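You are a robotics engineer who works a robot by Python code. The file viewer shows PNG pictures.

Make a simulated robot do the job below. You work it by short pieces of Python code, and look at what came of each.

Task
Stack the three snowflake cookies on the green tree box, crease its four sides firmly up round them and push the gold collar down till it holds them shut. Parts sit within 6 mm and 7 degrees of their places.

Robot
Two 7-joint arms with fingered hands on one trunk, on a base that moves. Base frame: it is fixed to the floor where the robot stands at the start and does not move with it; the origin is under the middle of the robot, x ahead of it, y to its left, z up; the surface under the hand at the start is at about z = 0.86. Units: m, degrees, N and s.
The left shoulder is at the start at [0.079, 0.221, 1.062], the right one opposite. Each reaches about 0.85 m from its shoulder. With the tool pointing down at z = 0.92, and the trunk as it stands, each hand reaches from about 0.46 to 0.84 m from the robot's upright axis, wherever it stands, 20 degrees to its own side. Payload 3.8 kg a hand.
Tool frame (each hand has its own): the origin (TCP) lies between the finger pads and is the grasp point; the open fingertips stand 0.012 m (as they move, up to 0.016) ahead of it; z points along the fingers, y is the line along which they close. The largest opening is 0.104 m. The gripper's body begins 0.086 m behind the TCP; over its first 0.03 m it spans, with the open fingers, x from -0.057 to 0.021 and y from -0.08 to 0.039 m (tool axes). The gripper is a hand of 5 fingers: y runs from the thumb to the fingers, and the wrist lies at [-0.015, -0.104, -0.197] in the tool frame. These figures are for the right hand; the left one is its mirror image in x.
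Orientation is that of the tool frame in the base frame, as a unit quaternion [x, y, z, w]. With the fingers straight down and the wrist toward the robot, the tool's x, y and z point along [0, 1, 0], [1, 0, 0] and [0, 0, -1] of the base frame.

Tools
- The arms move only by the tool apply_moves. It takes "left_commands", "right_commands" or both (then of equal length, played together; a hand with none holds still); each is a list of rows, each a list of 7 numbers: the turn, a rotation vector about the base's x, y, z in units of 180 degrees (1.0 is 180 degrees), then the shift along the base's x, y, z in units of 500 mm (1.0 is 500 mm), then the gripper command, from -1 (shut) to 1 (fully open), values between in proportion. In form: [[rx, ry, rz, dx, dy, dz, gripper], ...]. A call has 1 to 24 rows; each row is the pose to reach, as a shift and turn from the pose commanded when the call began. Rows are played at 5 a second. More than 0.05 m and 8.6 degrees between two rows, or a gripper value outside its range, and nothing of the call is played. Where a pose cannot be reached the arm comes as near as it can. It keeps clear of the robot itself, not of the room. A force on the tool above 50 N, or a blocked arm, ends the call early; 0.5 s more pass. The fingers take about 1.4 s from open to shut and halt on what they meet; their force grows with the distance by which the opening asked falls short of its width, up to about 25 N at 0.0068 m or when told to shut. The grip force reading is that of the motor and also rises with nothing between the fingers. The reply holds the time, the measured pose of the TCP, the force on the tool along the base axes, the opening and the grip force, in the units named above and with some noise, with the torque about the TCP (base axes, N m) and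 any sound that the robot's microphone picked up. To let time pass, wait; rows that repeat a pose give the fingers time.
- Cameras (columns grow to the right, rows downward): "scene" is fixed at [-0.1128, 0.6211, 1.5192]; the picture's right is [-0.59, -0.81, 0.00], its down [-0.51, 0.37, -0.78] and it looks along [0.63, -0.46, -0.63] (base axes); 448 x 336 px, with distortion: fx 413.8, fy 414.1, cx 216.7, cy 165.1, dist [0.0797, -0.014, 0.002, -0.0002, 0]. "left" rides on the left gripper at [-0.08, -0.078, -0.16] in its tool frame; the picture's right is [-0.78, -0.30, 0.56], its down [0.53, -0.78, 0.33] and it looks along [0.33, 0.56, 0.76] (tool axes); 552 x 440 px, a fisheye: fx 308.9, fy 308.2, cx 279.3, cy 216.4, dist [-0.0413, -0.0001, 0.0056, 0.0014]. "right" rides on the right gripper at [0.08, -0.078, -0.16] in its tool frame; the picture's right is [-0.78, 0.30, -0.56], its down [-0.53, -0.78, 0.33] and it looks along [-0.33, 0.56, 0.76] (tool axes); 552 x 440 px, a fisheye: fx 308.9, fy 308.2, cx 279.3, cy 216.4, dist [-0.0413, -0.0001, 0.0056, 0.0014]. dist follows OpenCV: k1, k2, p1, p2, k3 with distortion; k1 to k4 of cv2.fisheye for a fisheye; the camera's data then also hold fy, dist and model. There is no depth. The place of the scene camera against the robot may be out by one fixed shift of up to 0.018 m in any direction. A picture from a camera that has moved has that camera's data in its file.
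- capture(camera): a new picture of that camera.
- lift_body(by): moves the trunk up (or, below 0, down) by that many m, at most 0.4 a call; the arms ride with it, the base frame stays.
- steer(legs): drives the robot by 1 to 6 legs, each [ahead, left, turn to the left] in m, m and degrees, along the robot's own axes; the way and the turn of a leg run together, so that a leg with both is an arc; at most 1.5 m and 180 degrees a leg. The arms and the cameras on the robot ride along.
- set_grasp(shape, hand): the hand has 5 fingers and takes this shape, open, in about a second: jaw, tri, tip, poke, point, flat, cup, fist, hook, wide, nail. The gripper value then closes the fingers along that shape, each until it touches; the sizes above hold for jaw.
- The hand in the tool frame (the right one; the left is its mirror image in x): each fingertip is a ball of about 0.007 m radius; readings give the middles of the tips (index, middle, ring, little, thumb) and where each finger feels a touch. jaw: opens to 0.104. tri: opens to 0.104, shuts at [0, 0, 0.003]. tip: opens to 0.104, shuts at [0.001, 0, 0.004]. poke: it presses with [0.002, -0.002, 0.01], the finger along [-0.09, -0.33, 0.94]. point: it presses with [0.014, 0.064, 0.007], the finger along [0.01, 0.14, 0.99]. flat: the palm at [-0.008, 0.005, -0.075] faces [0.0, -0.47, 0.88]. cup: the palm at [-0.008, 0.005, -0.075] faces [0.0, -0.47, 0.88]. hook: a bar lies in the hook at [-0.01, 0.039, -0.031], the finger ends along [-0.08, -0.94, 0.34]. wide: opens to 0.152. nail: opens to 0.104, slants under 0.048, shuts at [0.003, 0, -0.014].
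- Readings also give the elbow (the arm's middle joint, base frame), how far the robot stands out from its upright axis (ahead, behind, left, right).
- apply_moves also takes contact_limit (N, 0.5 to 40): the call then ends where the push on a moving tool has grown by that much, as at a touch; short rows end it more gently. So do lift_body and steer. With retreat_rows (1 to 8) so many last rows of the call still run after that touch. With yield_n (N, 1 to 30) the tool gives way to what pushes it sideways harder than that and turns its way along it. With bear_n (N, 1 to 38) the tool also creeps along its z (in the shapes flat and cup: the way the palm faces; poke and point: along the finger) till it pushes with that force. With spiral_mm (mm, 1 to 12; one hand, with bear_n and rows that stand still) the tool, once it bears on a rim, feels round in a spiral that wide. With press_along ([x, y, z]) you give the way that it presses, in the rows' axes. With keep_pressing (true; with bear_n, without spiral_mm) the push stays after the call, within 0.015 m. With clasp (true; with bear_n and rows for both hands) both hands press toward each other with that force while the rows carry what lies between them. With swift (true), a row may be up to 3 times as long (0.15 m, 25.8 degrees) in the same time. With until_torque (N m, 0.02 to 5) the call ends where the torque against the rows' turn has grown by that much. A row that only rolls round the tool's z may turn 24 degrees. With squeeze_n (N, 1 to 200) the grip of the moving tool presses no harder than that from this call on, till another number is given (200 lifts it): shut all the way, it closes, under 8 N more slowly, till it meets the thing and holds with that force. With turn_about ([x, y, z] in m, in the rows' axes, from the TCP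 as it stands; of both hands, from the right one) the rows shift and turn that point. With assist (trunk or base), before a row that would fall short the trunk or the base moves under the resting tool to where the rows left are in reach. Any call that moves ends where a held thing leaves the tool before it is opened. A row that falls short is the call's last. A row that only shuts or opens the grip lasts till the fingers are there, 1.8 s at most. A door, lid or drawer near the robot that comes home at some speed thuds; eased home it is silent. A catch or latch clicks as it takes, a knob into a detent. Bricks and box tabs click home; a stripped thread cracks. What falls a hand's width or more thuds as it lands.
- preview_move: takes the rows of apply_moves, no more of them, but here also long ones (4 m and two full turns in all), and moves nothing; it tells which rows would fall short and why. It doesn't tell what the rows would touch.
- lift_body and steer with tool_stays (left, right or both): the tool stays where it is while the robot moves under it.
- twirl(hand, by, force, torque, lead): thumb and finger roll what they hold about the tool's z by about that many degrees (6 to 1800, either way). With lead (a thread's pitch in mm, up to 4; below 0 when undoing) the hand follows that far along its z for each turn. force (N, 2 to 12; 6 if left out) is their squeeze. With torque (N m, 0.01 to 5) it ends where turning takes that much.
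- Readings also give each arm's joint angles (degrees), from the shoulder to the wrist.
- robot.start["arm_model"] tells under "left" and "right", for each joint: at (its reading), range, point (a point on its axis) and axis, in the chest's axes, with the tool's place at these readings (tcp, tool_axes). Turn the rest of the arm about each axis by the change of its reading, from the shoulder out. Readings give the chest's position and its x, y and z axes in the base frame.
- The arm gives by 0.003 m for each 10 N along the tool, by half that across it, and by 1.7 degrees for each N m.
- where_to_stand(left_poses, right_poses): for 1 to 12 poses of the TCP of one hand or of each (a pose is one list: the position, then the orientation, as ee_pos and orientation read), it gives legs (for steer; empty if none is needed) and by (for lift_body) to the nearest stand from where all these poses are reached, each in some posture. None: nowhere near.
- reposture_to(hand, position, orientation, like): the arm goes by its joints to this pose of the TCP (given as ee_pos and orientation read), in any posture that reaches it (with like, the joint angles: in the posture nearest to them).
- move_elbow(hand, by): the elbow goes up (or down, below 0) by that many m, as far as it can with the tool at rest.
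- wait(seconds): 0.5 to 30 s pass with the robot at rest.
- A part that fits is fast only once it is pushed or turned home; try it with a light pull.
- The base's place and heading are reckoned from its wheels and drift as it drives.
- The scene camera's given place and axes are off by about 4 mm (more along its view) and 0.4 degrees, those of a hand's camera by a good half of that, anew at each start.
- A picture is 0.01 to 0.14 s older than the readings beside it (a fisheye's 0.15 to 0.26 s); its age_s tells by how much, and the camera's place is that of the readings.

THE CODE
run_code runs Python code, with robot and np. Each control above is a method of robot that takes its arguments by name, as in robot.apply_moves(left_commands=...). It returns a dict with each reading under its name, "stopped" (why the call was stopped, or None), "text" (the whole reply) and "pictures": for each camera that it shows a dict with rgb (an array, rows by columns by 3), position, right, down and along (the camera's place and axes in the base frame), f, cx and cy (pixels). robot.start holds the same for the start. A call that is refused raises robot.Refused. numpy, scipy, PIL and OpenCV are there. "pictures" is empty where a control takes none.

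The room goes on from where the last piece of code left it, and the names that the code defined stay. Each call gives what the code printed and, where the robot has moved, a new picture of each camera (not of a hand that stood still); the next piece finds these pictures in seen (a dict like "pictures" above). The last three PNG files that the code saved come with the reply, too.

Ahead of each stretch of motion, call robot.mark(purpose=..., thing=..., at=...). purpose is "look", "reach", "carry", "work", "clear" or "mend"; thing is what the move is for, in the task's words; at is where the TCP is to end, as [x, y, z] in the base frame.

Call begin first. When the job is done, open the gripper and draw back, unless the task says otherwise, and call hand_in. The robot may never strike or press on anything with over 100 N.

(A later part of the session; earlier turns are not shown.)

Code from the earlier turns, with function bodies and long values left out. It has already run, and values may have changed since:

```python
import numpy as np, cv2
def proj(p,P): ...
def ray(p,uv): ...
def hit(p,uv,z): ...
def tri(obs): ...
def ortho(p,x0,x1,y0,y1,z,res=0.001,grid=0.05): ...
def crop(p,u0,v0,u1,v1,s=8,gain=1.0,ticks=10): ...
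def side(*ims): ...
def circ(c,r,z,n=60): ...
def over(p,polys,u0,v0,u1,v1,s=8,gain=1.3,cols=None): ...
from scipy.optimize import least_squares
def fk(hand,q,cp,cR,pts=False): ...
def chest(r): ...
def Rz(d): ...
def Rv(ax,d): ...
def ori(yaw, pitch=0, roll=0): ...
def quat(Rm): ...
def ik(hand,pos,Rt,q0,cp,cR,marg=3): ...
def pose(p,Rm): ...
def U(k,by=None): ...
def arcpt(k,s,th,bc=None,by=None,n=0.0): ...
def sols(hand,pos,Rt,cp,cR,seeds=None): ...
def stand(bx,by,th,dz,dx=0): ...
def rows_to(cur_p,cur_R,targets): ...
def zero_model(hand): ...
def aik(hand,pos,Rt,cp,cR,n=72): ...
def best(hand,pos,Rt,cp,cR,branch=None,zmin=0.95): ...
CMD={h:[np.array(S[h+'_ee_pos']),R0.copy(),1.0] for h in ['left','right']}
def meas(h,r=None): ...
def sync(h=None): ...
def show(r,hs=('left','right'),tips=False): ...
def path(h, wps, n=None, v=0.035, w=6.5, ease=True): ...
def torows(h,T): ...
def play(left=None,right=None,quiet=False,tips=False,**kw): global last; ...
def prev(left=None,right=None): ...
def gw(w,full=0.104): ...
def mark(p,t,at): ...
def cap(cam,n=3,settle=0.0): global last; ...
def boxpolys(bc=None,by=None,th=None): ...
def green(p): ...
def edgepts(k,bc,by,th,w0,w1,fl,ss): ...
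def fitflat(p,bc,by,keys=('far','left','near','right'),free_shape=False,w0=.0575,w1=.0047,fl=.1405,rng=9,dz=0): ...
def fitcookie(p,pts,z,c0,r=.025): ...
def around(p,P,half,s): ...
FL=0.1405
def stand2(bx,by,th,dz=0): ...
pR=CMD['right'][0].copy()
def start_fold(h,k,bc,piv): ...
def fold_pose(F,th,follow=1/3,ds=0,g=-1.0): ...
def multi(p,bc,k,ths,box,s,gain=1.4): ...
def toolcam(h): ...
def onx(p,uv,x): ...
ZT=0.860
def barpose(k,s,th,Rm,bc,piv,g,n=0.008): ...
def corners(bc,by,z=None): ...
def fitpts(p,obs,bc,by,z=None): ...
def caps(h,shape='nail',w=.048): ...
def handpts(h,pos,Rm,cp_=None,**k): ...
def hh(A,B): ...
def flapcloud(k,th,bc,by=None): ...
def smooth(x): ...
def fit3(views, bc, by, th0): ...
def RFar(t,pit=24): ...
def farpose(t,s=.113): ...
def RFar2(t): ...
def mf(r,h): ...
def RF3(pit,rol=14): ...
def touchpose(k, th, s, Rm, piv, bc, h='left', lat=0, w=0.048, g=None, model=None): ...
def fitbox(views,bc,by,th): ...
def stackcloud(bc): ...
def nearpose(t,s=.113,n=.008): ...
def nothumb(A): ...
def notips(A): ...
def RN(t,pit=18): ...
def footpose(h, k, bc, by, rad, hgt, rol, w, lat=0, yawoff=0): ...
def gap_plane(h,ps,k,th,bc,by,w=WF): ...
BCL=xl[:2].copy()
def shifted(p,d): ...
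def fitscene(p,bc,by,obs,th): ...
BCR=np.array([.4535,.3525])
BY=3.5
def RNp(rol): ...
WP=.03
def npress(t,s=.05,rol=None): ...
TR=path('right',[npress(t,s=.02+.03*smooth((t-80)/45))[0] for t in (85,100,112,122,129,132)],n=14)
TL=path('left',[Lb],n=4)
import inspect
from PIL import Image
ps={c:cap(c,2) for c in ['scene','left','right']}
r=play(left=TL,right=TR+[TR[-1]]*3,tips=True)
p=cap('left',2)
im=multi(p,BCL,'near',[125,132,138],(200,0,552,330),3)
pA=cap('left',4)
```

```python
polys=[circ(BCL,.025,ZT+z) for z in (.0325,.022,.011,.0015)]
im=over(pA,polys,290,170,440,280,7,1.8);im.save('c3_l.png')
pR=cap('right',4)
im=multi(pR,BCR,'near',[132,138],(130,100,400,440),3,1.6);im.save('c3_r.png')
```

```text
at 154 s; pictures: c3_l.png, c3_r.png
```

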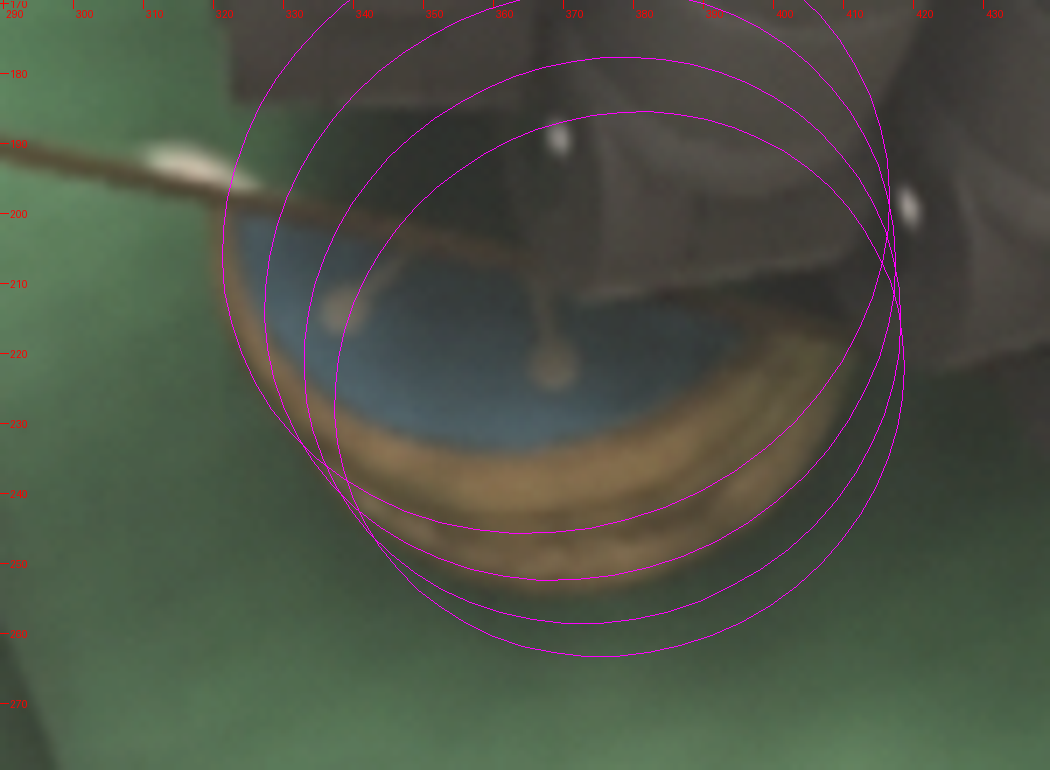

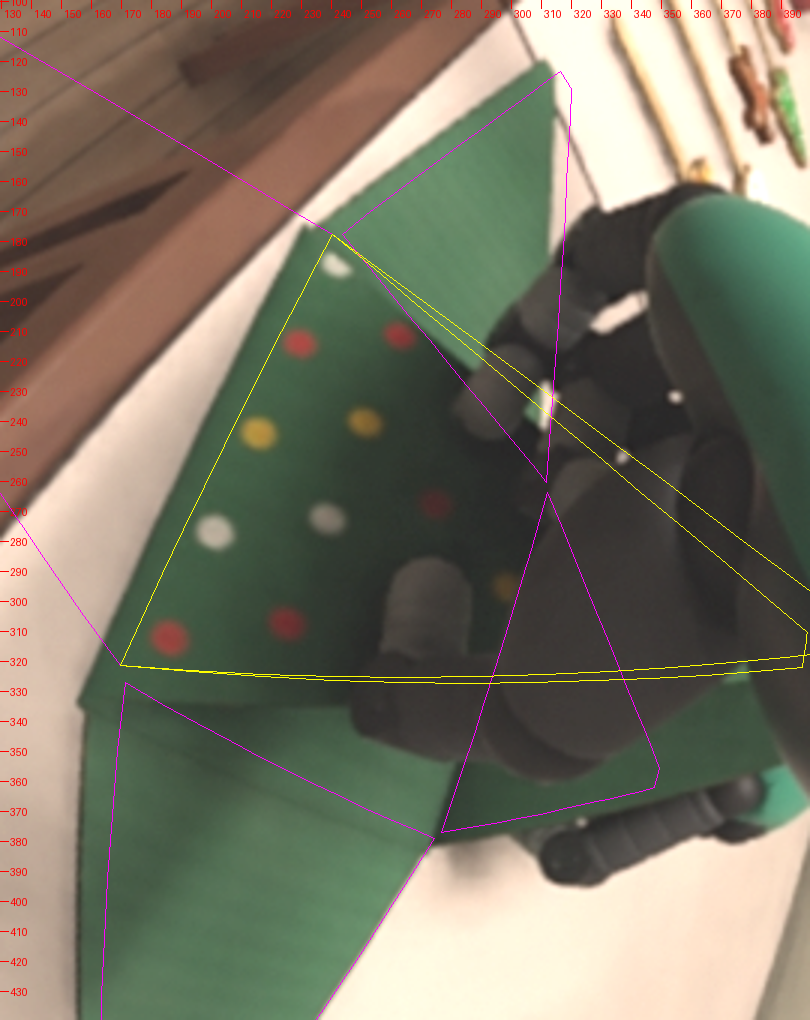

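```python
im=multi(pA,BCL,'near',[136],(440,190,552,300),8,2.0);im.save('c4_l.png')
im=multi(pA,BCL,'near',[136],(200,50,400,380),3,1.6);im.save('c4_l2.png')
im=multi(pR,BCR,'near',[136],(200,100,330,210),8,1.6);im.save('c4_r.png')
```

```text
at 154 s; pictures: c4_l.png, c4_l2.png, c4_r.png
```

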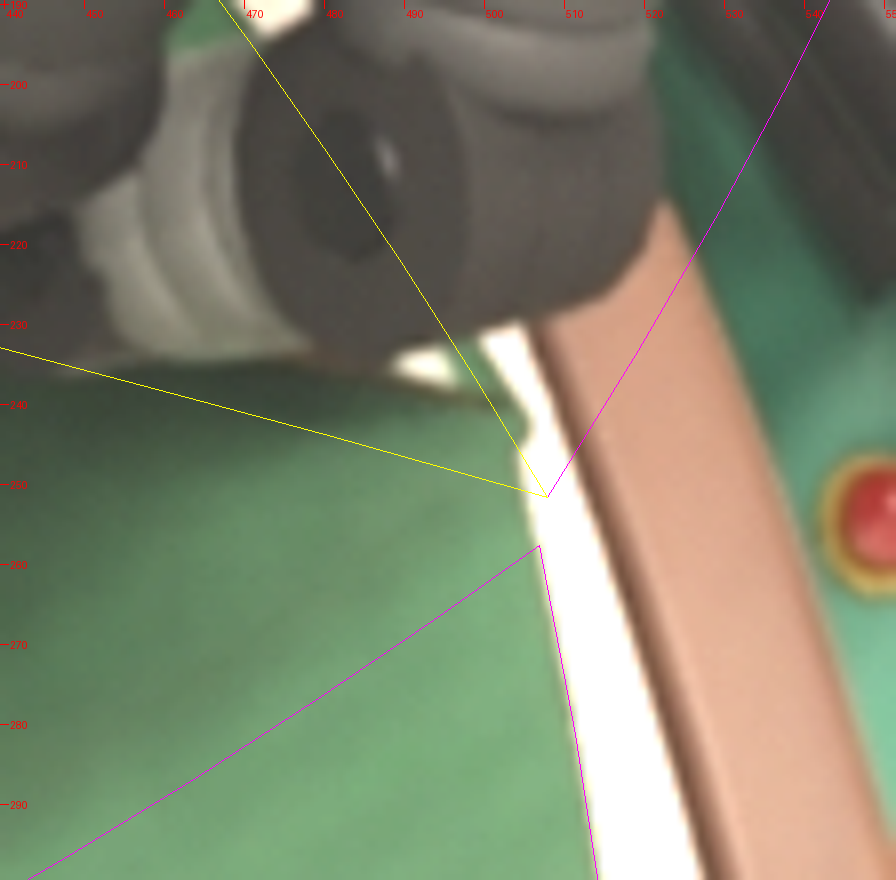

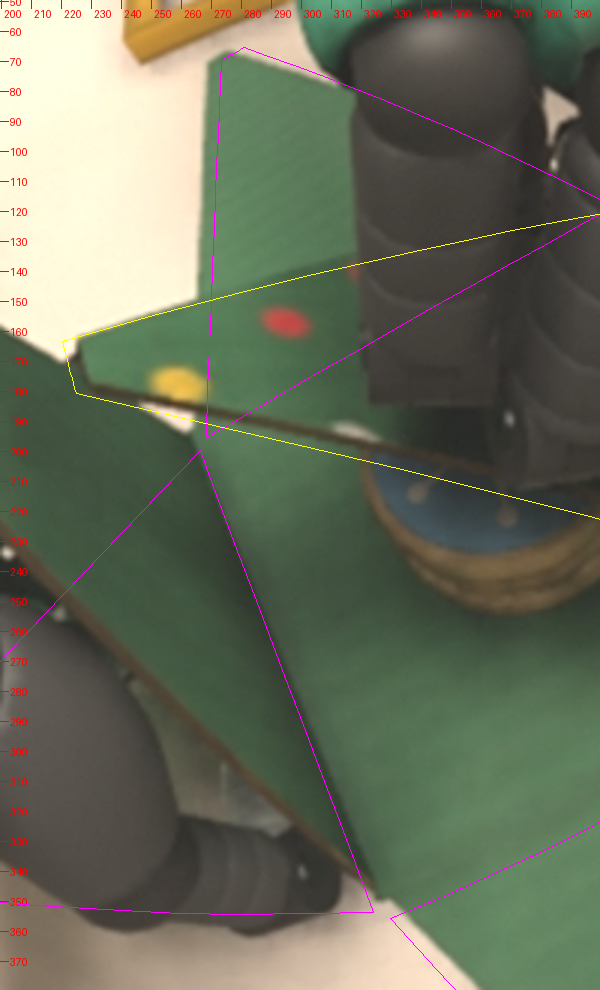

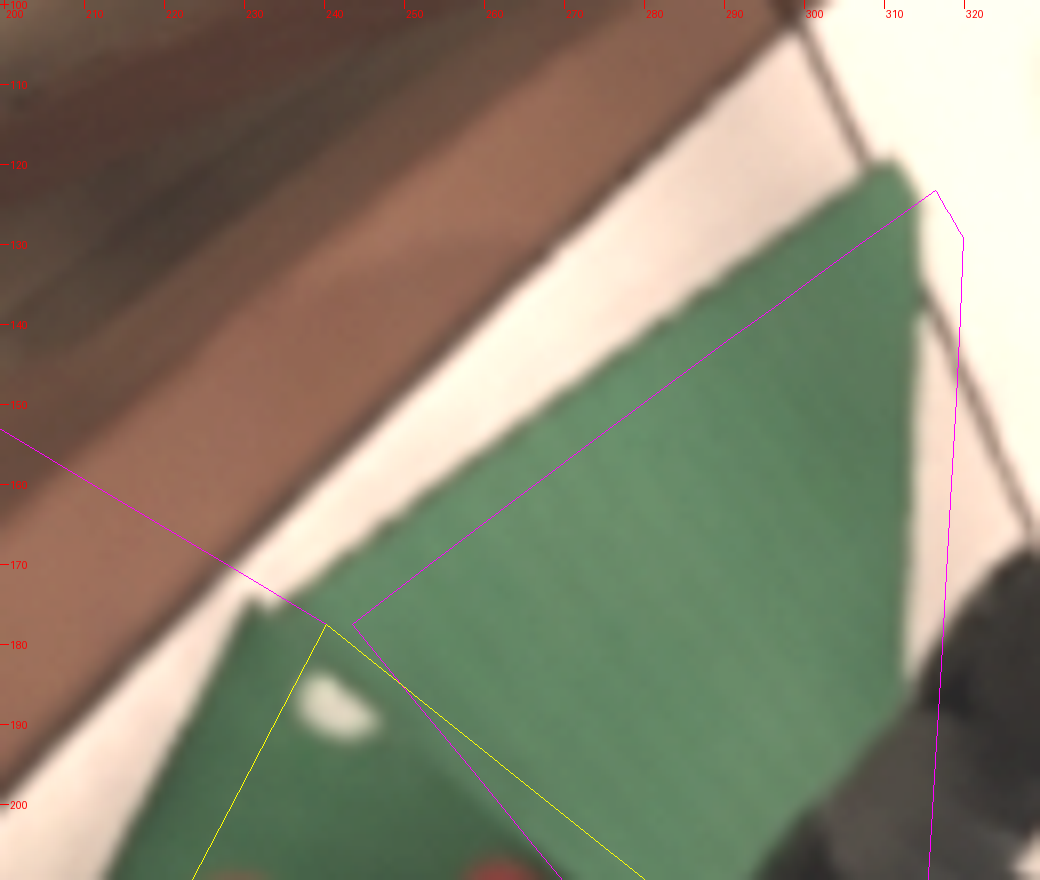

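```python
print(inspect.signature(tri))
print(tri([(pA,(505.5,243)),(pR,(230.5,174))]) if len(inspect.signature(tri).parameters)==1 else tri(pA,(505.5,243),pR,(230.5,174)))
print(corners(BCL,BY))
print(fitbox([(pA,{'NL':(505.5,243),'FL':(327.5,350),'FR':(263,194),'right':(272,68),'near':(227,170)})],BCL,BY,{'near':136}))
print(fitbox([(pR,{'NL':(231,174.5),'NR':(156,335),'FR':(273,381),'left':(311.5,121.5)})],BCR,BY,{}))
print(meas('left')[0],meas('right')[0])
```

```text
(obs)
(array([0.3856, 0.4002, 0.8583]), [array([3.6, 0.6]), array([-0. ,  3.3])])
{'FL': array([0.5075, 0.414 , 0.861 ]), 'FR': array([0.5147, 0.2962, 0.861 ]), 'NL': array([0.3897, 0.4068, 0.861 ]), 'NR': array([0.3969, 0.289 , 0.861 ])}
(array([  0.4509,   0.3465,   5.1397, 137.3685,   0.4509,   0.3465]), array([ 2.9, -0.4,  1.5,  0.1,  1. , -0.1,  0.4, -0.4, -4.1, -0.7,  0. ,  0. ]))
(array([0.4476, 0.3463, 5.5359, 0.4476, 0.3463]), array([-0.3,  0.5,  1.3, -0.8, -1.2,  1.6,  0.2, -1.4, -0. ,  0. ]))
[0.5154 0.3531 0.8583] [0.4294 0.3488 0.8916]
at 154 s; pictures: none, as the robot has not moved
```

```python
BCL=np.array([0.4509,0.3465]);BCR=np.array([0.4476,0.3463]);BY=5.2
r=robot.wait(seconds=3);last=r
print(r['time'] if 'time' in r else '',mf(r,'left'),mf(r,'right'))
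t=np.radians(137);nin=-(np.sin(t)*U('near')-np.cos(t)*np.array([0,0,1.]));print(nin)
P0=CMD['right'][0].copy();R0r=CMD['right'][1].copy();g=CMD['right'][2]
T=[(P0+nin*.0015,R0r,g)]*6
r=play(right=T,tips=True);print(mf(r,'right'), r['left_force'] if 'left_force' in r else list(r.keys()))
pB=cap('left',4)
im=side([crop(pA,290,170,440,280,4,1.8),crop(pB,290,170,440,280,4,1.8)]) if len(inspect.signature(side).parameters)==1 else side(crop(pA,290,170,440,280,4,1.8),crop(pB,290,170,440,280,4,1.8))
im.save('c5.png')
```

```text
[ 1.47  0.12 -0.14] [-0.91  0.29  1.47]
[ 0.6792  0.0618 -0.7314]
t 158.4 stopped None
right pos [0.429  0.348  0.8901] err [ 1.7 -2.9 -0.3] rot [ 0.2 -0.3  0.3] F [-2.2, -0.9, 1.9] w 0.0304 gf 0.1 q [111.5, 10.4, -136.1, 97.0, -119.7, 7.2, -161.7] el [0.2838, 0.0066, 1.2933]
   tips [[0.0023, 0.0217, -0.0135], [-0.0085, -0.004, -0.0485], [-0.0253, -0.0079, -0.0555], [-0.0354, -0.0082, -0.0615], [0.0018, -0.0232, -0.0147]]
    left_mean force: [2.24, 0.35, -0.31] | left_touch: [-, -, -, -, [-0.0111, -0.0239, -0.0089]] | right_mean force: [-2.17, 0.29, 2.57] | right_touch: [[-0.0035, 0.0181, -0.0085], -, -, -, -] | right joints allow a turn about the tool's z of: [40.0, 0.0]
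[-2.17  0.29  2.57] ['stopped', 'text', 't', 'left_ee_pos', 'left_orientation', 'left_contact_force', 'left_mean force', 'left_wrist_torque', 'left_gripper_width', 'left_gripper_force', 'left_shape', 'left_fingertips', 'left_touch', 'left_joint angles', 'left_elbow', 'right_ee_pos', 'right_orientation', 'right_contact_force', 'right_mean force', 'right_wrist_torque', 'right_gripper_width', 'right_gripper_force', 'right_shape', 'right_fingertips', 'right_touch', 'right_joint angles', 'right_elbow', "right joints allow a turn about the tool's z of", 'trunk travel left (down, up)', 'robot x, y, heading', 'stands out', 'chest position', 'chest axes', 'pictures']
Traceback (most recent call last):
  File "code91", line 9, in <module>
    im=side([crop(pA,290,170,440,280,4,1.8),crop(pB,290,170,440,280,4,1.8)]) if len(inspect.signature(side).parameters)==1 else side(crop(pA,290,170,440,280,4,1.8),crop(pB,290,170,440,280,4,1.8))
       ~~~~^^^^^^^^^^^^^^^^^^^^^^^^^^^^^^^^^^^^^^^^^^^^^^^^^^^^^^^^^^^^^^^^^
  File "code3", line 19, in side
    W=sum(i.width for i in ims);H=max(i.height for i in ims);o=Image.new('RGB',(W,H));x=0
  File "code3", line 19, in <genexpr>
    W=sum(i.width for i in ims);H=max(i.height for i in ims);o=Image.new('RGB',(W,H));x=0
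          ^^^^^^^
AttributeError: 'list' object has no attribute 'width'
at 159 s; pictures: scene
```

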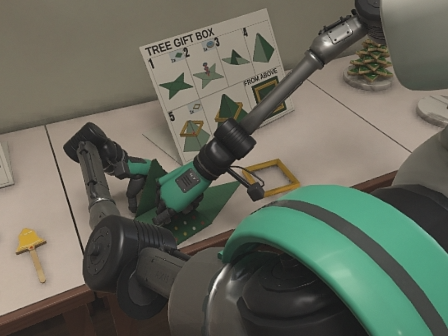

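```python
im=side(crop(pA,290,170,440,280,4,1.8),crop(pB,290,170,440,280,4,1.8));im.save('c5.png')
im=side(crop(pA,200,130,290,220,6,1.5),crop(pB,200,130,290,220,6,1.5));im.save('c5b.png')
```

```text
at 159 s; pictures: c5.png, c5b.png
```

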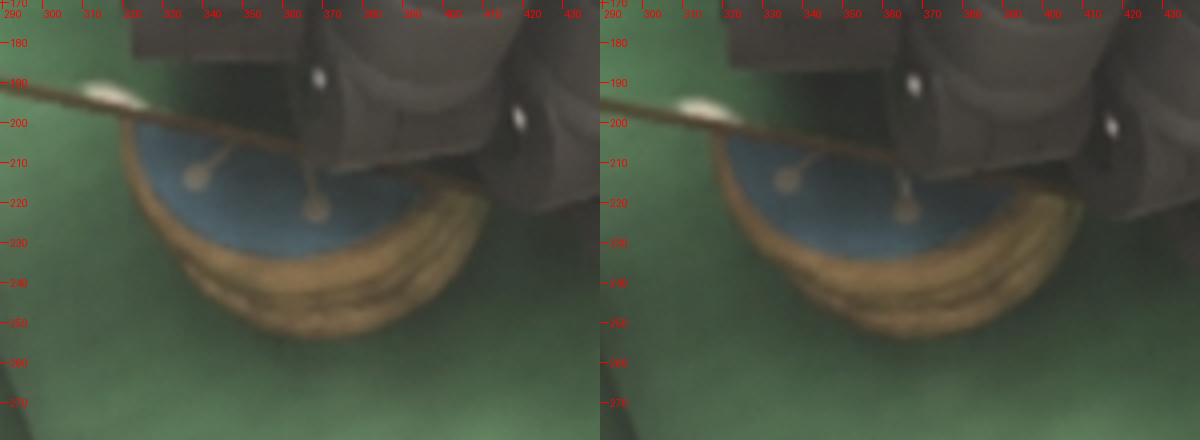

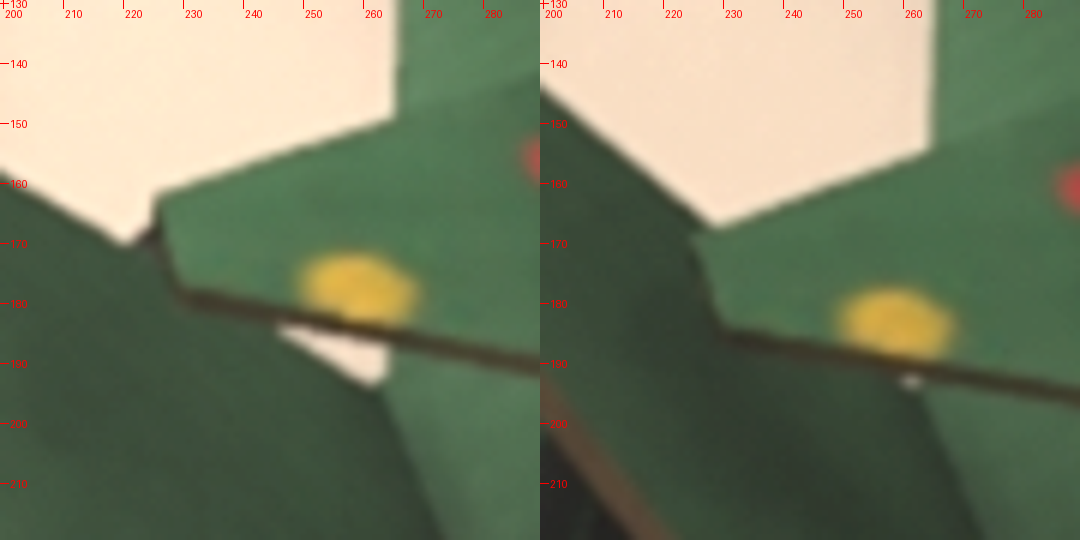

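```python
T=[(P0+nin*.003,R0r,g)]*8
r=play(right=T,tips=False);print(mf(r,'right'), mf(r,'left'))
pC=cap('left',4)
im=side(crop(pB,290,170,440,280,4,1.8),crop(pC,290,170,440,280,4,1.8));im.save('c6.png')
im=multi(pC,BCL,'far',[85,90,95,100],(60,60,460,380),2,1.5);im.save('c6b.png')
```

```text
t 160.4 stopped None
right pos [0.4315 0.3475 0.8891] err [ 3.2 -3.5 -0.2] rot [ 0.2 -0.3  0.3] F [-2.3, -0.4, 3.2] w 0.0305 gf 0.0 q [111.5, 10.1, -136.4, 96.7, -119.5, 6.9, -161.7] el [0.2852, 0.0084, 1.2966]
    left_mean force: [1.76, -0.03, -0.59] | left_touch: [-, -, -, -, [-0.0108, -0.0233, -0.0086]] | right_mean force: [-2.21, -0.51, 2.63] | right_touch: [[-0.0026, 0.0189, -0.0086], -, -, -, -] | right joints allow a turn about the tool's z of: [40.0, 0.0]
[-2.21 -0.51  2.63] [ 1.76 -0.03 -0.59]
at 161 s; pictures: scene, c6.png, c6b.png
```

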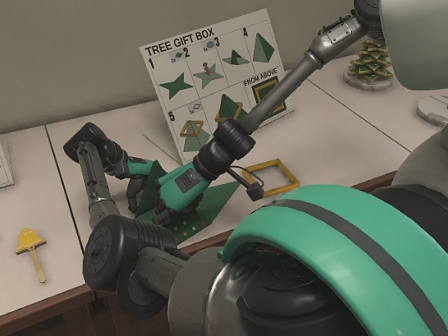

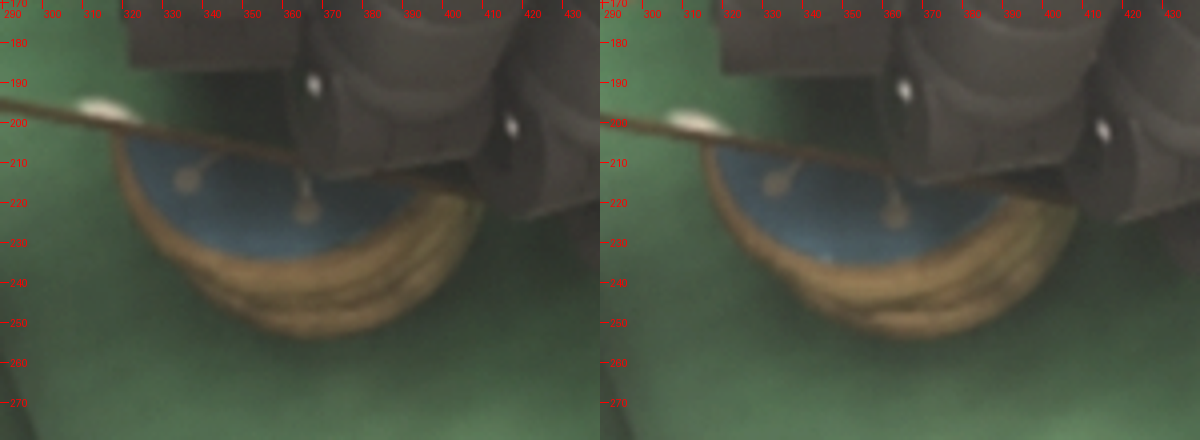

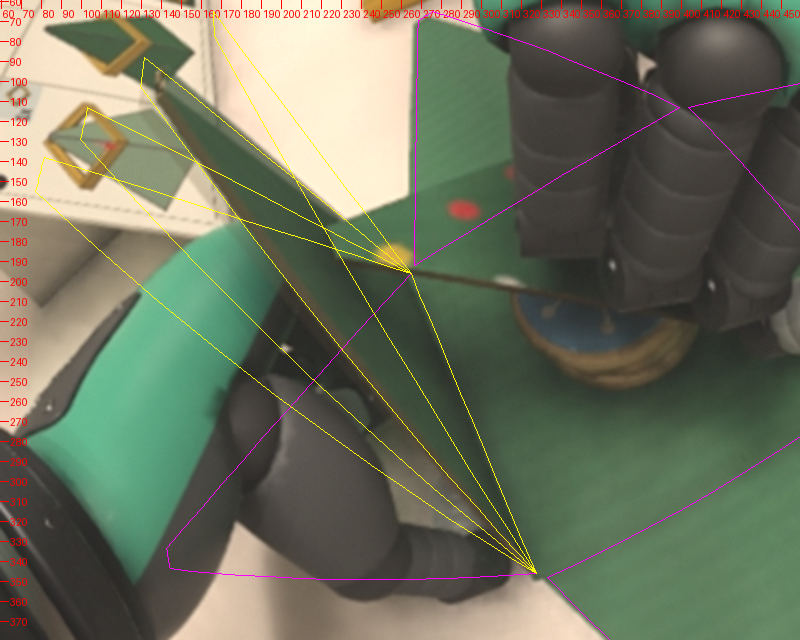

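```python
r=robot.wait(seconds=10);last=r;print(r['t'],mf(r,'left'),mf(r,'right'))
T=[(P0,R0r,g)]*2
r=play(right=T,quiet=True)
r=robot.wait(seconds=4);last=r;print(r['t'],mf(r,'left'),mf(r,'right'),r['right_touch'])
pD=cap('left',4)
im=side(crop(pC,200,130,440,280,2,1.8),crop(pD,200,130,440,280,2,1.8));im.save('c7.png')
```

```text
170.6 [0.34 0.02 0.  ] [-0.6  -0.07  1.26]
175.2 [0.24 0.11 0.05] [-0.32  0.    0.61] [[-0.0031, 0.0171, -0.0076], None, None, None, None]
at 175 s; pictures: scene, c7.png
```

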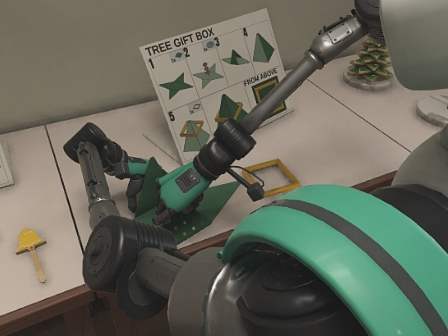

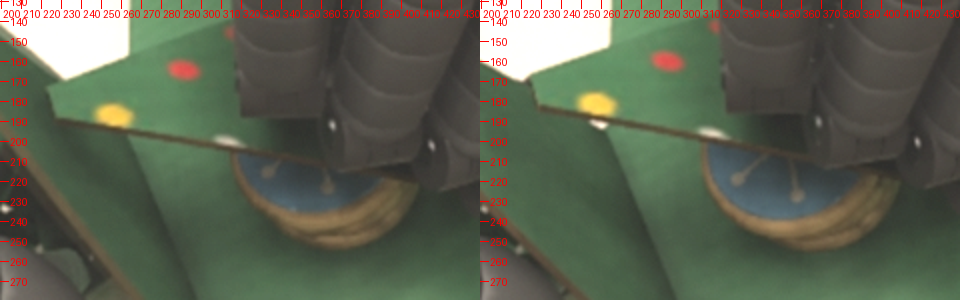

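```python
BCR_old=np.array([0.4535,0.3525]);
# keep the same hand path as on the way in (model centre as then, shifted to where the hand is now)
def np_(t):
    global BCR,BY
    a,b=BCR,BY;BCR,BY=BCR_old,3.5
    o=npress(t)[0];BCR,BY=a,b;return o
print(np_(132)[0],P0)
T=[np_(t) for t in (128,122,115,108,101,95,91)];T+=[T[-1]]*3
mark('clear','near side of the tree box',T[-1][0])
r=play(right=T);print(mf(r,'right'))
pE=cap('left',3)
im=multi(pE,BCL,'near',[90,100,110,120],(200,0,552,330),3,1.5);im.save('c8.png')
```

```text
[0.4263 0.3508 0.8915] [0.4263 0.3508 0.8915]
t 177.3 stopped None
right pos [0.3775 0.3448 0.8987] err [ 2.3 -2.9 -1. ] rot [ 0.1 -0.   0.1] F [0.0, -0.1, 0.0] w 0.0306 gf 0.1 q [96.1, 24.8, -119.1, 114.3, -153.1, 33.4, -153.3] el [0.2794, -0.0587, 1.2202]
    left_mean force: [0.21, -0.19, 0.24] | right_mean force: [0.03, 0.19, 0.48] | right joints allow a turn about the tool's z of: [10.0, -30.0]
[0.03 0.19 0.48]
at 177 s; pictures: scene, right, c8.png
```

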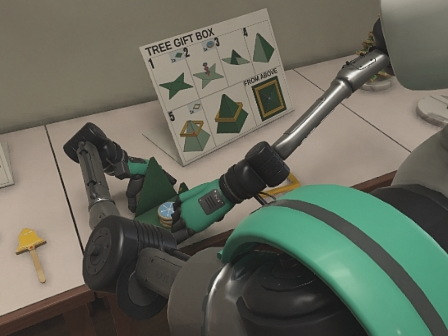

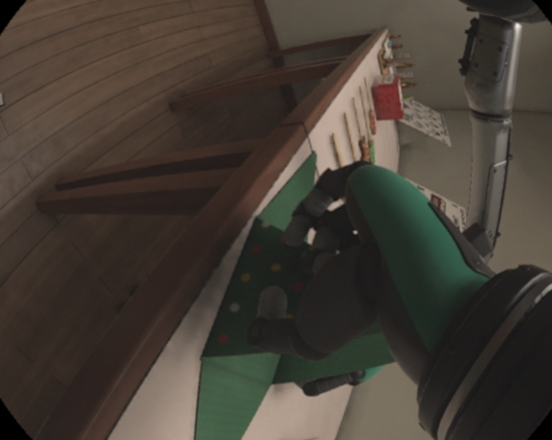

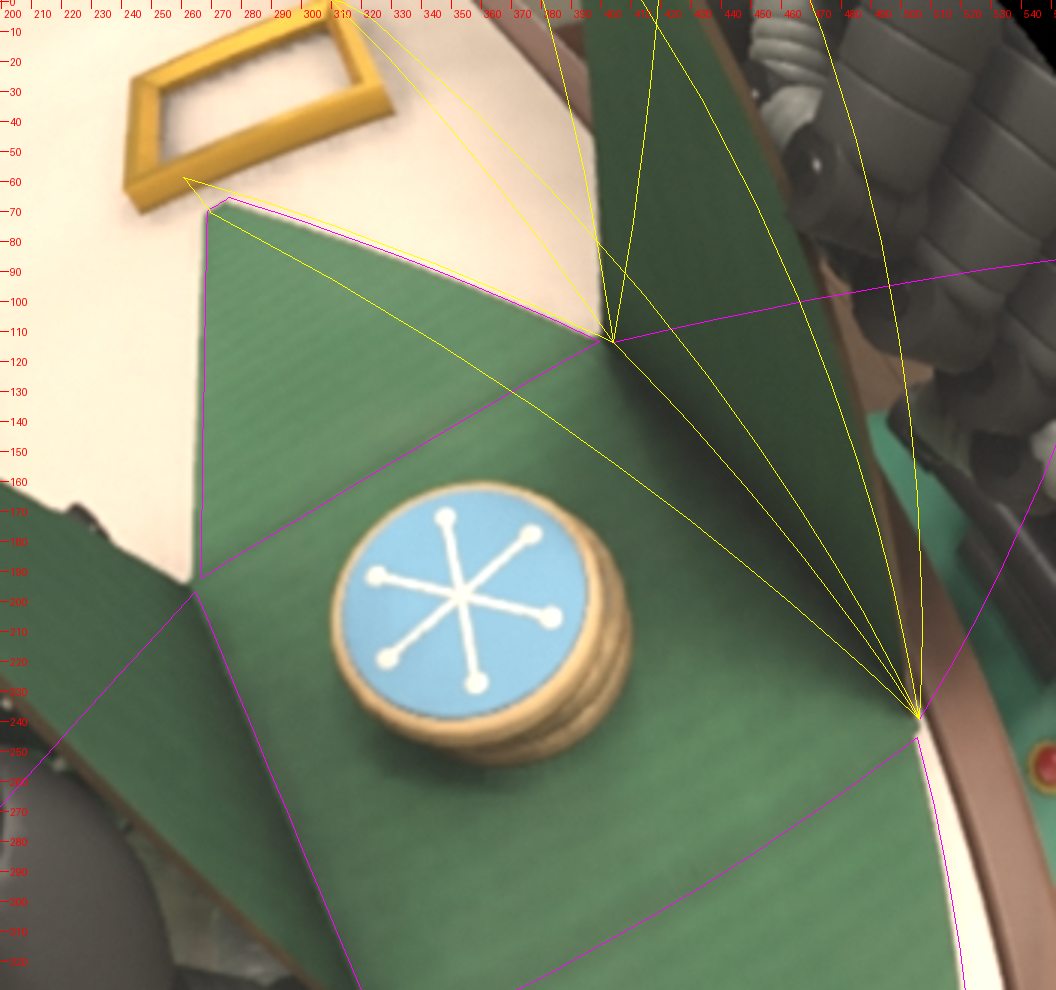

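```python
def edge_angle(p,k,uv,sgn,bc,by=None):
    # angle of side k whose slanted edge (sgn=+1: left seen from the centre outward) passes through pixel uv
    u=U(k,by);v=np.array([-u[1],u[0],0])
    def f(x):
        s=x[1];w=.058+(.0045-.058)*s/FL
        return proj(p,arcpt(k,s,x[0],bc,by)+sgn*w*v)-np.array(uv)
    s=least_squares(f,[100,.08],x_scale=[1,.002]);return s.x.round(3)
im=multi(pE,BCL,'near',[94,96,98],(370,0,520,130),7,1.7);im.save('c9.png')
print(edge_angle(pE,'near',(393.5,3),1,BCL),edge_angle(pE,'near',(443,3),-1,BCL))
print(hit(pE,(353.5,198.3),ZT+.0325))
pF=cap('right',4)
im=crop(pF,180,180,400,400,4,2.2);im.save('c9r.png')
```

```text
[97.115  0.112] [95.714  0.121]
[[0.4587 0.3477 0.8925]]
at 177 s; pictures: c9.png, c9r.png
```

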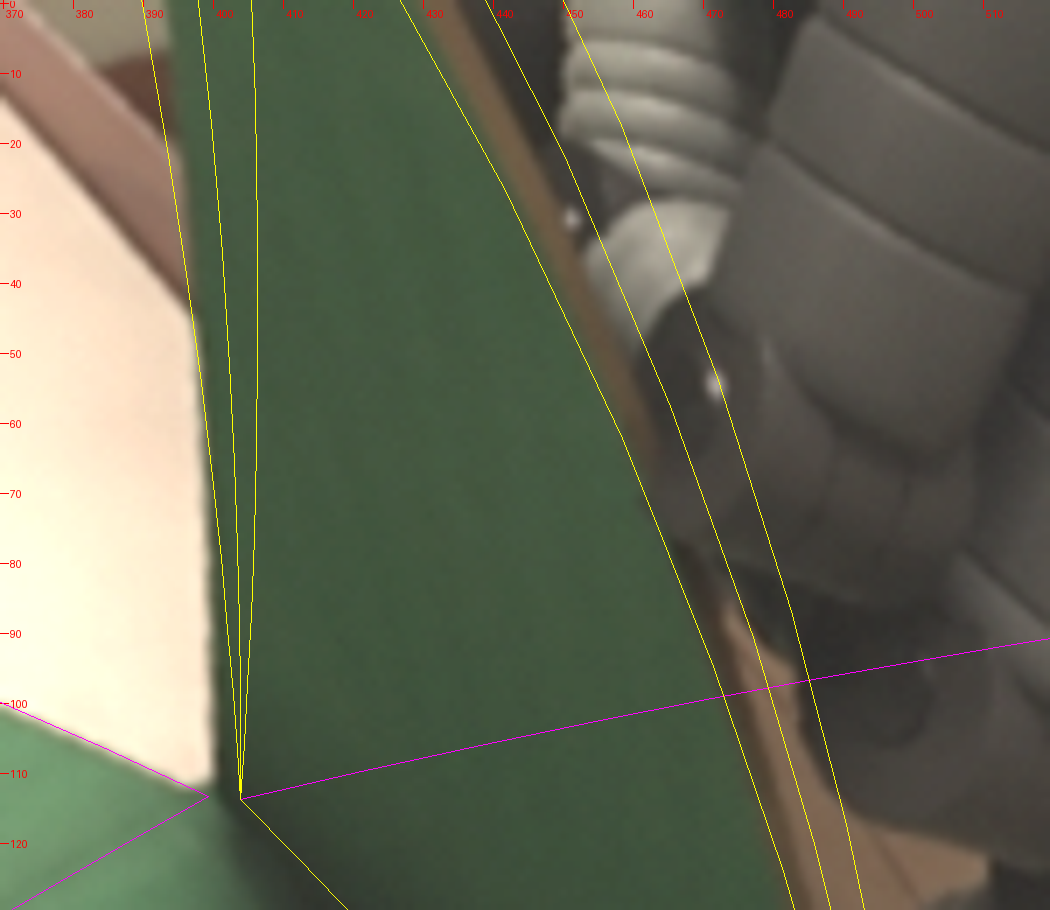

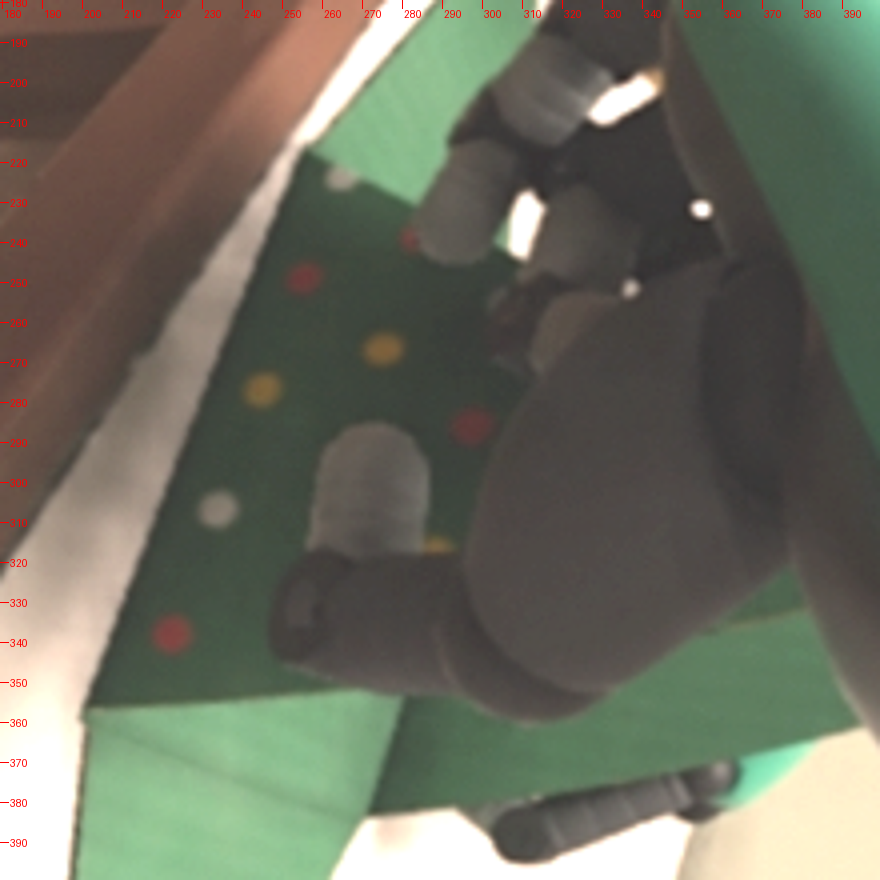

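```python
T=[np_(t) for t in (95,102,110,118,125,130,132)];T+=[T[-1]]*2
mark('work','near side of the tree box',T[-1][0])
r=play(right=T);print(mf(r,'right'))
for i in range(3):
    r=robot.wait(seconds=12);last=r;print(r['t'],mf(r,'left'),mf(r,'right'),np.linalg.norm(mf(r,'right')).round(2))
pG=cap('left',3)
im=multi(pG,BCL,'near',[135,140],(200,100,460,300),4,1.5);im.save('c10.png')
```

```text
t 179.2 stopped None
right pos [0.4292 0.3493 0.8899] err [ 2.9 -1.5 -1.6] rot [-0.   0.1  0.1] F [-1.2, -0.5, 0.8] w 0.0306 gf 0.1 q [112.3, 9.9, -136.7, 97.2, -118.4, 6.8, -161.7] el [0.2839, 0.0124, 1.2972]
    left_mean force: [0.82, 0.14, -0.23] | left_touch: [[-0.0086, 0.0268, -0.013], -, -, -, -] | right_mean force: [-0.57, 0.42, 0.78] | right_touch: [-, -, -, -, [-0.002, -0.0255, -0.0069]] | right joints allow a turn about the tool's z of: [40.0, 0.0]
[-0.57  0.42  0.78]
191.3 [ 0.61  0.06 -0.02] [-0.53  0.07  0.52] 0.75
203.3 [ 0.44 -0.03 -0.05] [-0.42  0.03  0.51] 0.66
215.3 [ 0.41  0.03 -0.02] [-0.33  0.06  0.58] 0.67
at 215 s; pictures: scene, right, c10.png
```

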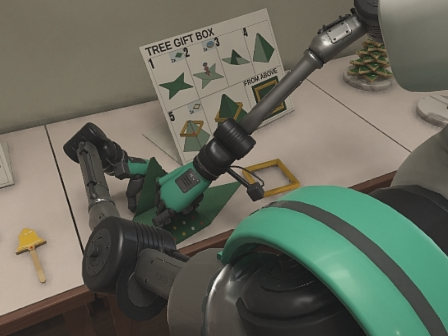

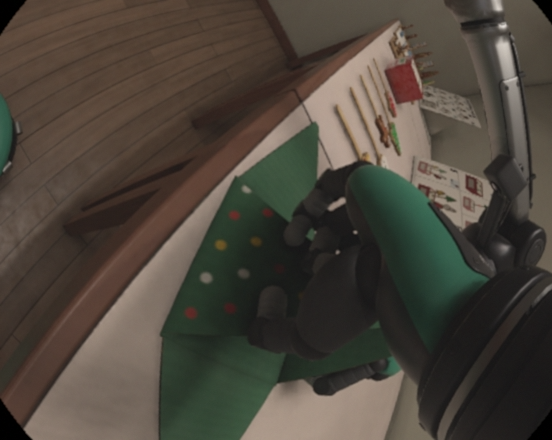

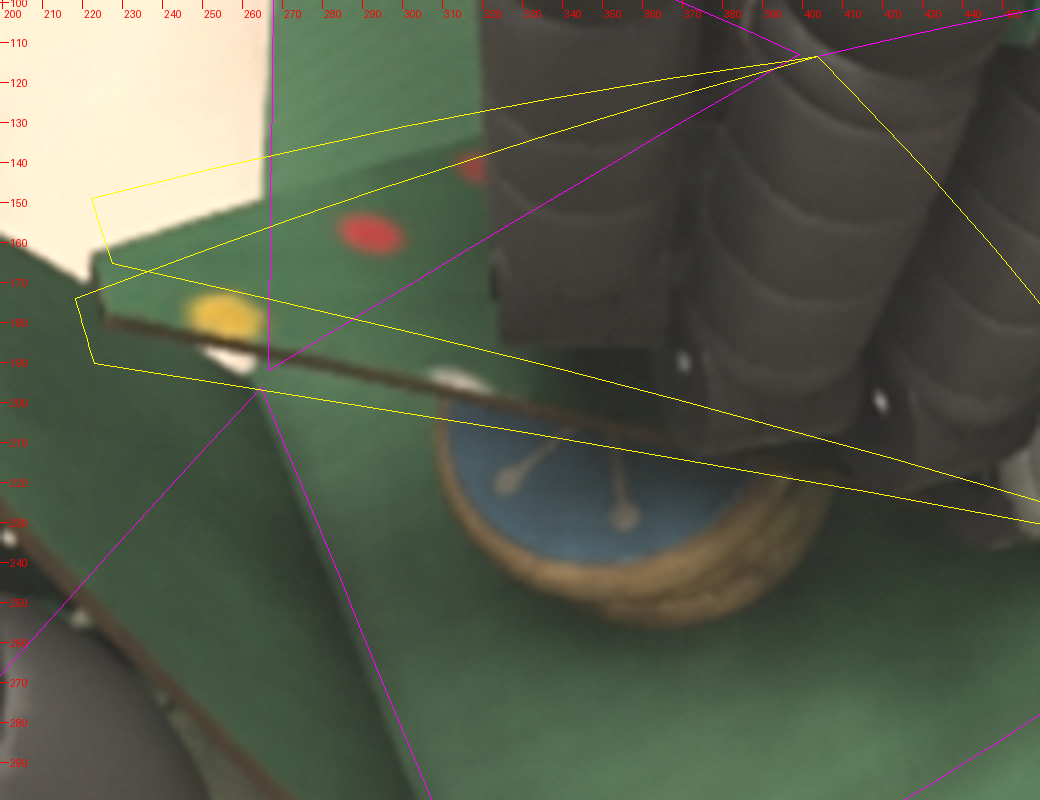

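```python
BCL=np.array([0.4520,0.3467]);BCR=np.array([0.4490,0.3465])
off=CMD['right'][0]-meas('right')[0];print(off)
Rb=footpose('right','near',BCR,BY,.010,.0105,30,WP)
Rb=(Rb[0]+np.array([-.003,.002,0.0005]),Rb[1],Rb[2])
print(Rb[0])
T=path('right',[np_(122),np_(108),np_(95),(np_(86)[0]+[-.002,0,-.006],np_(86)[1],None),Rb],n=12)
for q in T:
    A=handpts('right',q[0]-off,q[1],w=WP)
    print(q[0].round(4),'table',((A[0][:,2]-A[1]).min()-ZT).round(4),[hh(A,flapcloud('near',th,BCR))[0] for th in (90,97,110)],hh(A,flapcloud('left',0,BCR))[0],hh(A,flapcloud('right',0,BCR))[0])
prev(right=T)
```

```text
[-0.0029  0.0013  0.0017]
[0.3843 0.3429 0.8589]
[0.4217 0.3506 0.8941] table 0.0364 [-9, -12, -8] 39 41
[0.4152 0.3502 0.8973] table 0.0394 [-14, -12, -8] 41 44
[0.4109 0.3499 0.8996] table 0.0415 [-9, -11, -7] 43 46
[0.4065 0.3496 0.901 ] table 0.0427 [-10, -9, -6] 44 47
[0.3991 0.3492 0.9013] table 0.0427 [-9, -7, 0] 44 47
[0.3863 0.3484 0.9013] table 0.0425 [-6, -6, 13] 45 48
[0.3738 0.3478 0.8989] table 0.0402 [-7, 4, 23] 45 50
[0.3651 0.3472 0.8912] table 0.0324 [1, 10, 27] 43 48
[0.3659 0.3463 0.8829] table 0.0242 [-2, 7, 23] 37 41
[0.3704 0.3449 0.873 ] table 0.0144 [-7, 0, 15] 29 31
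[0.3783 0.3436 0.8638] table 0.0054 [-8, -7, 4] 21 20
[0.3843 0.3429 0.8589] table 0.0005 [-10, -7, -4] 17 14
every row is in reach
right fingertips at the last pose, as now bent (base frame): [[0.377, 0.362, 0.869], [0.372, 0.335, 0.904], [0.383, 0.333, 0.918], [0.39, 0.333, 0.93], [0.381, 0.317, 0.87]]
at 215 s; pictures: scene
```

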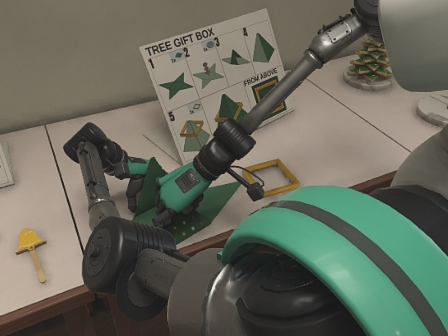

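```python
T=[np_(t) for t in (128,121,113,104,95,87,82)];T+=[T[-1]]*3
mark('clear','near side of the tree box',T[-1][0])
r=play(right=T);print(mf(r,'right'))
pH=cap('left',3)
im=multi(pH,BCL,'near',[90,95,100,105,110],(200,0,552,330),3,1.5);im.save('c11.png')
```

```text
t 217.4 stopped None
right pos [0.3636 0.3459 0.8927] err [ 2.7 -0.9 -1.2] rot [ 0.1 -0.1  0.1] F [-0.2, 0.4, 0.2] w 0.0297 gf 0.0 q [94.5, 25.0, -119.1, 116.3, -156.3, 35.7, -151.4] el [0.2814, -0.0591, 1.2173]
    left_mean force: [0.25, 0.21, 0.01] | right_mean force: [-0.29, -0.05, -0.16] | right joints allow a turn about the tool's z of: [10.0, -30.0]
[-0.29 -0.05 -0.16]
at 217 s; pictures: scene, right, c11.png
```

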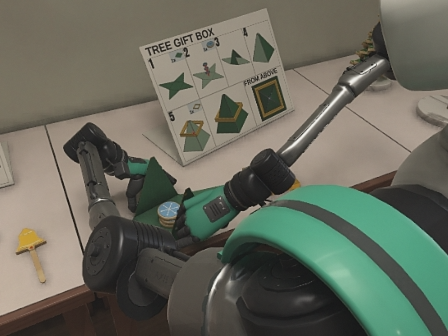

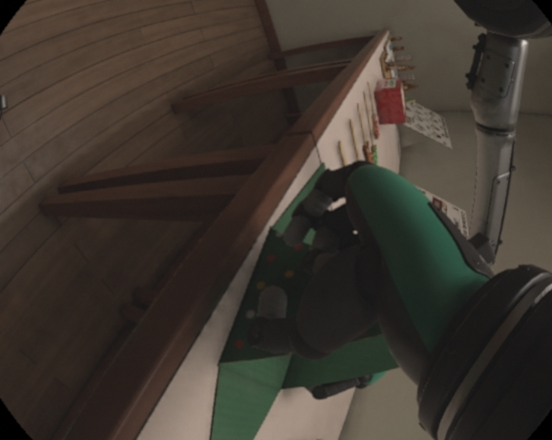

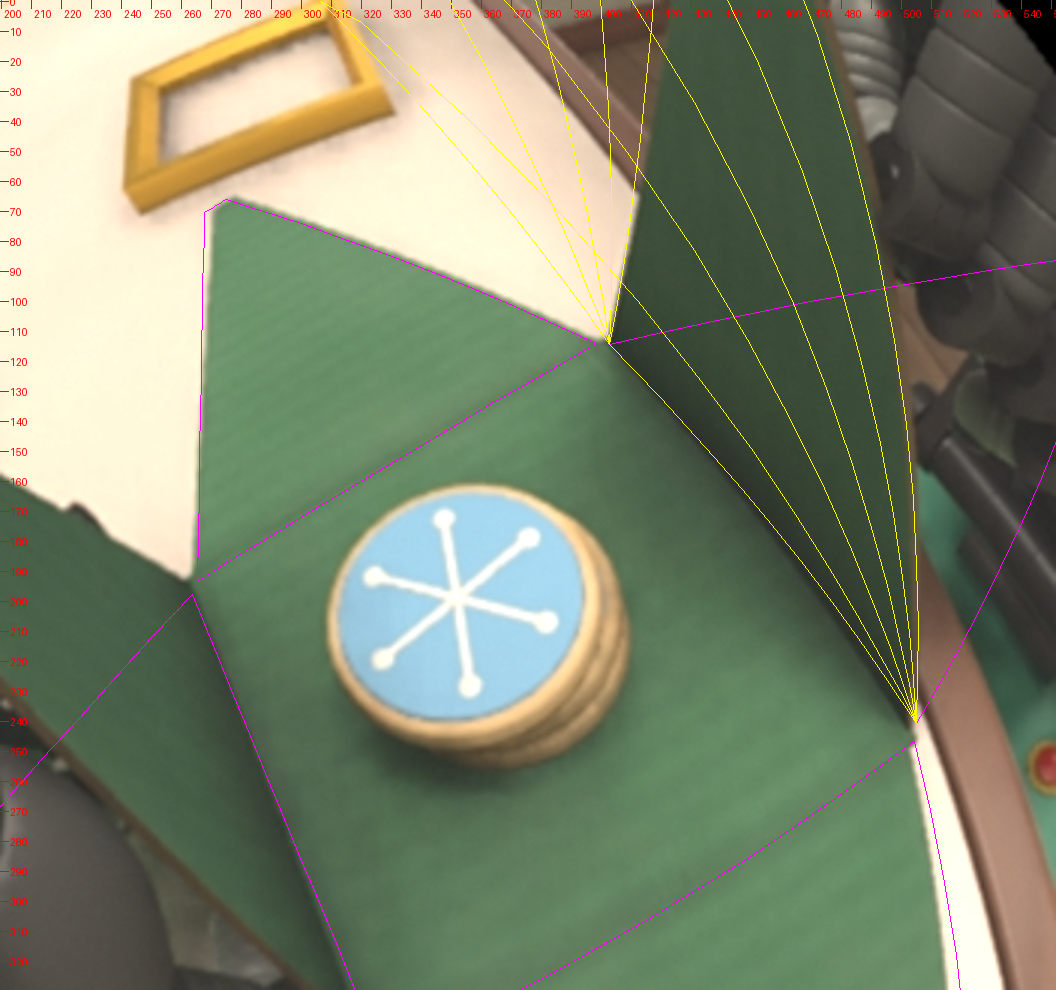

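```python
print(edge_angle(pH,'near',(423,3),1,BCL),edge_angle(pH,'near',(473,3),-1,BCL))
off=np.array([-.0028,.0013,.0013])
for rol in (45,50,55):
  for yo in (0,-10):
    Rb=footpose('right','near',BCR,BY,.009,.0105,rol,WP,yawoff=yo)
    A=handpts('right',Rb[0],Rb[1],w=WP)
    print(rol,yo,Rb[0].round(4),'table',((A[0][:,2]-A[1]).min()-ZT).round(4),[hh(A,flapcloud('near',th,BCR))[0] for th in (88,92,97,102)])
    T=path('right',[(Rb[0]+off,Rb[1],None)],n=8);prev(right=T)
```

```text
[87.841  0.104] [89.184  0.118]
45 0 [0.3911 0.3412 0.8606] table 0.0017 [-7, -8, -4, 1]
right hand would fall short: row 6, 7, 8 (row 6: joint 5, 7 at its end (1 is at the shoulder); short by 0.006 m and 2.0 degrees; another posture of the arm reaches the last pose; with assist the robot looks for a place from which the rows are in reach)
right fingertips at the last pose, as now bent (base frame): [[0.379, 0.361, 0.869], [0.365, 0.334, 0.901], [0.371, 0.331, 0.917], [0.375, 0.331, 0.931], [0.382, 0.316, 0.87]]
45 -10 [0.3911 0.3412 0.8606] table -0.0034 [-7, -7, -6, -1]
right hand would fall short: row 4, 5, 6, 7, 8 (row 4: joint 5, 7 at its end (1 is at the shoulder); short by 0.003 m and 1.0 degrees; another posture of the arm reaches the last pose; with assist the robot looks for a place from which the rows are in reach)
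right fingertips at the last pose, as now bent (base frame): [[0.382, 0.362, 0.871], [0.364, 0.332, 0.901], [0.371, 0.327, 0.916], [0.374, 0.324, 0.929], [0.379, 0.317, 0.867]]
50 0 [0.392  0.3413 0.8615] table 0.0016 [-8, -5, 0, 2]
right hand would fall short: row 5, 6, 7, 8 (row 5: joint 5, 7 at its end (1 is at the shoulder); short by 0.007 m and 4.0 degrees; another posture of the arm reaches the last pose; with assist the robot looks for a place from which the rows are in reach)
right fingertips at the last pose, as now bent (base frame): [[0.38, 0.361, 0.869], [0.362, 0.334, 0.899], [0.367, 0.331, 0.916], [0.37, 0.33, 0.93], [0.382, 0.316, 0.87]]
50 -10 [0.392  0.3413 0.8615] table -0.0039 [-7, -7, -2, -1]
right hand would fall short: row 4, 5, 6, 7, 8 (row 4: joint 5, 7 at its end (1 is at the shoulder); short by 0.008 m and 3.0 degrees; another posture of the arm reaches the last pose; with assist the robot looks for a place from which the rows are in reach)
right fingertips at the last pose, as now bent (base frame): [[0.382, 0.362, 0.872], [0.362, 0.332, 0.899], [0.367, 0.327, 0.915], [0.369, 0.324, 0.928], [0.38, 0.317, 0.867]]
55 0 [0.3927 0.3414 0.8625] table 0.0016 [-5, -1, 1, 2]
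right hand would fall short: row 4, 5, 6, 7, 8 (row 4: joint 5, 7 at its end (1 is at the shoulder); short by 0.006 m and 4.0 degrees; another posture of the arm reaches the last pose; with assist the robot looks for a place from which the rows are in reach)
right fingertips at the last pose, as now bent (base frame): [[0.38, 0.361, 0.868], [0.36, 0.333, 0.898], [0.364, 0.331, 0.915], [0.365, 0.33, 0.929], [0.382, 0.316, 0.87]]
55 -10 [0.3927 0.3414 0.8625] table -0.0044 [-7, -3, -2, 0]
right hand would fall short: row 3, 4, 5, 6, 7, 8 (row 3: joint 5, 7 at its end (1 is at the shoulder); short by 0.004 m and 2.0 degrees; another posture of the arm reaches the last pose; with assist the robot looks for a place from which the rows are in reach)
right fingertips at the last pose, as now bent (base frame): [[0.382, 0.361, 0.872], [0.359, 0.332, 0.897], [0.363, 0.326, 0.913], [0.364, 0.323, 0.927], [0.38, 0.317, 0.866]]
at 217 s; pictures: scene
```

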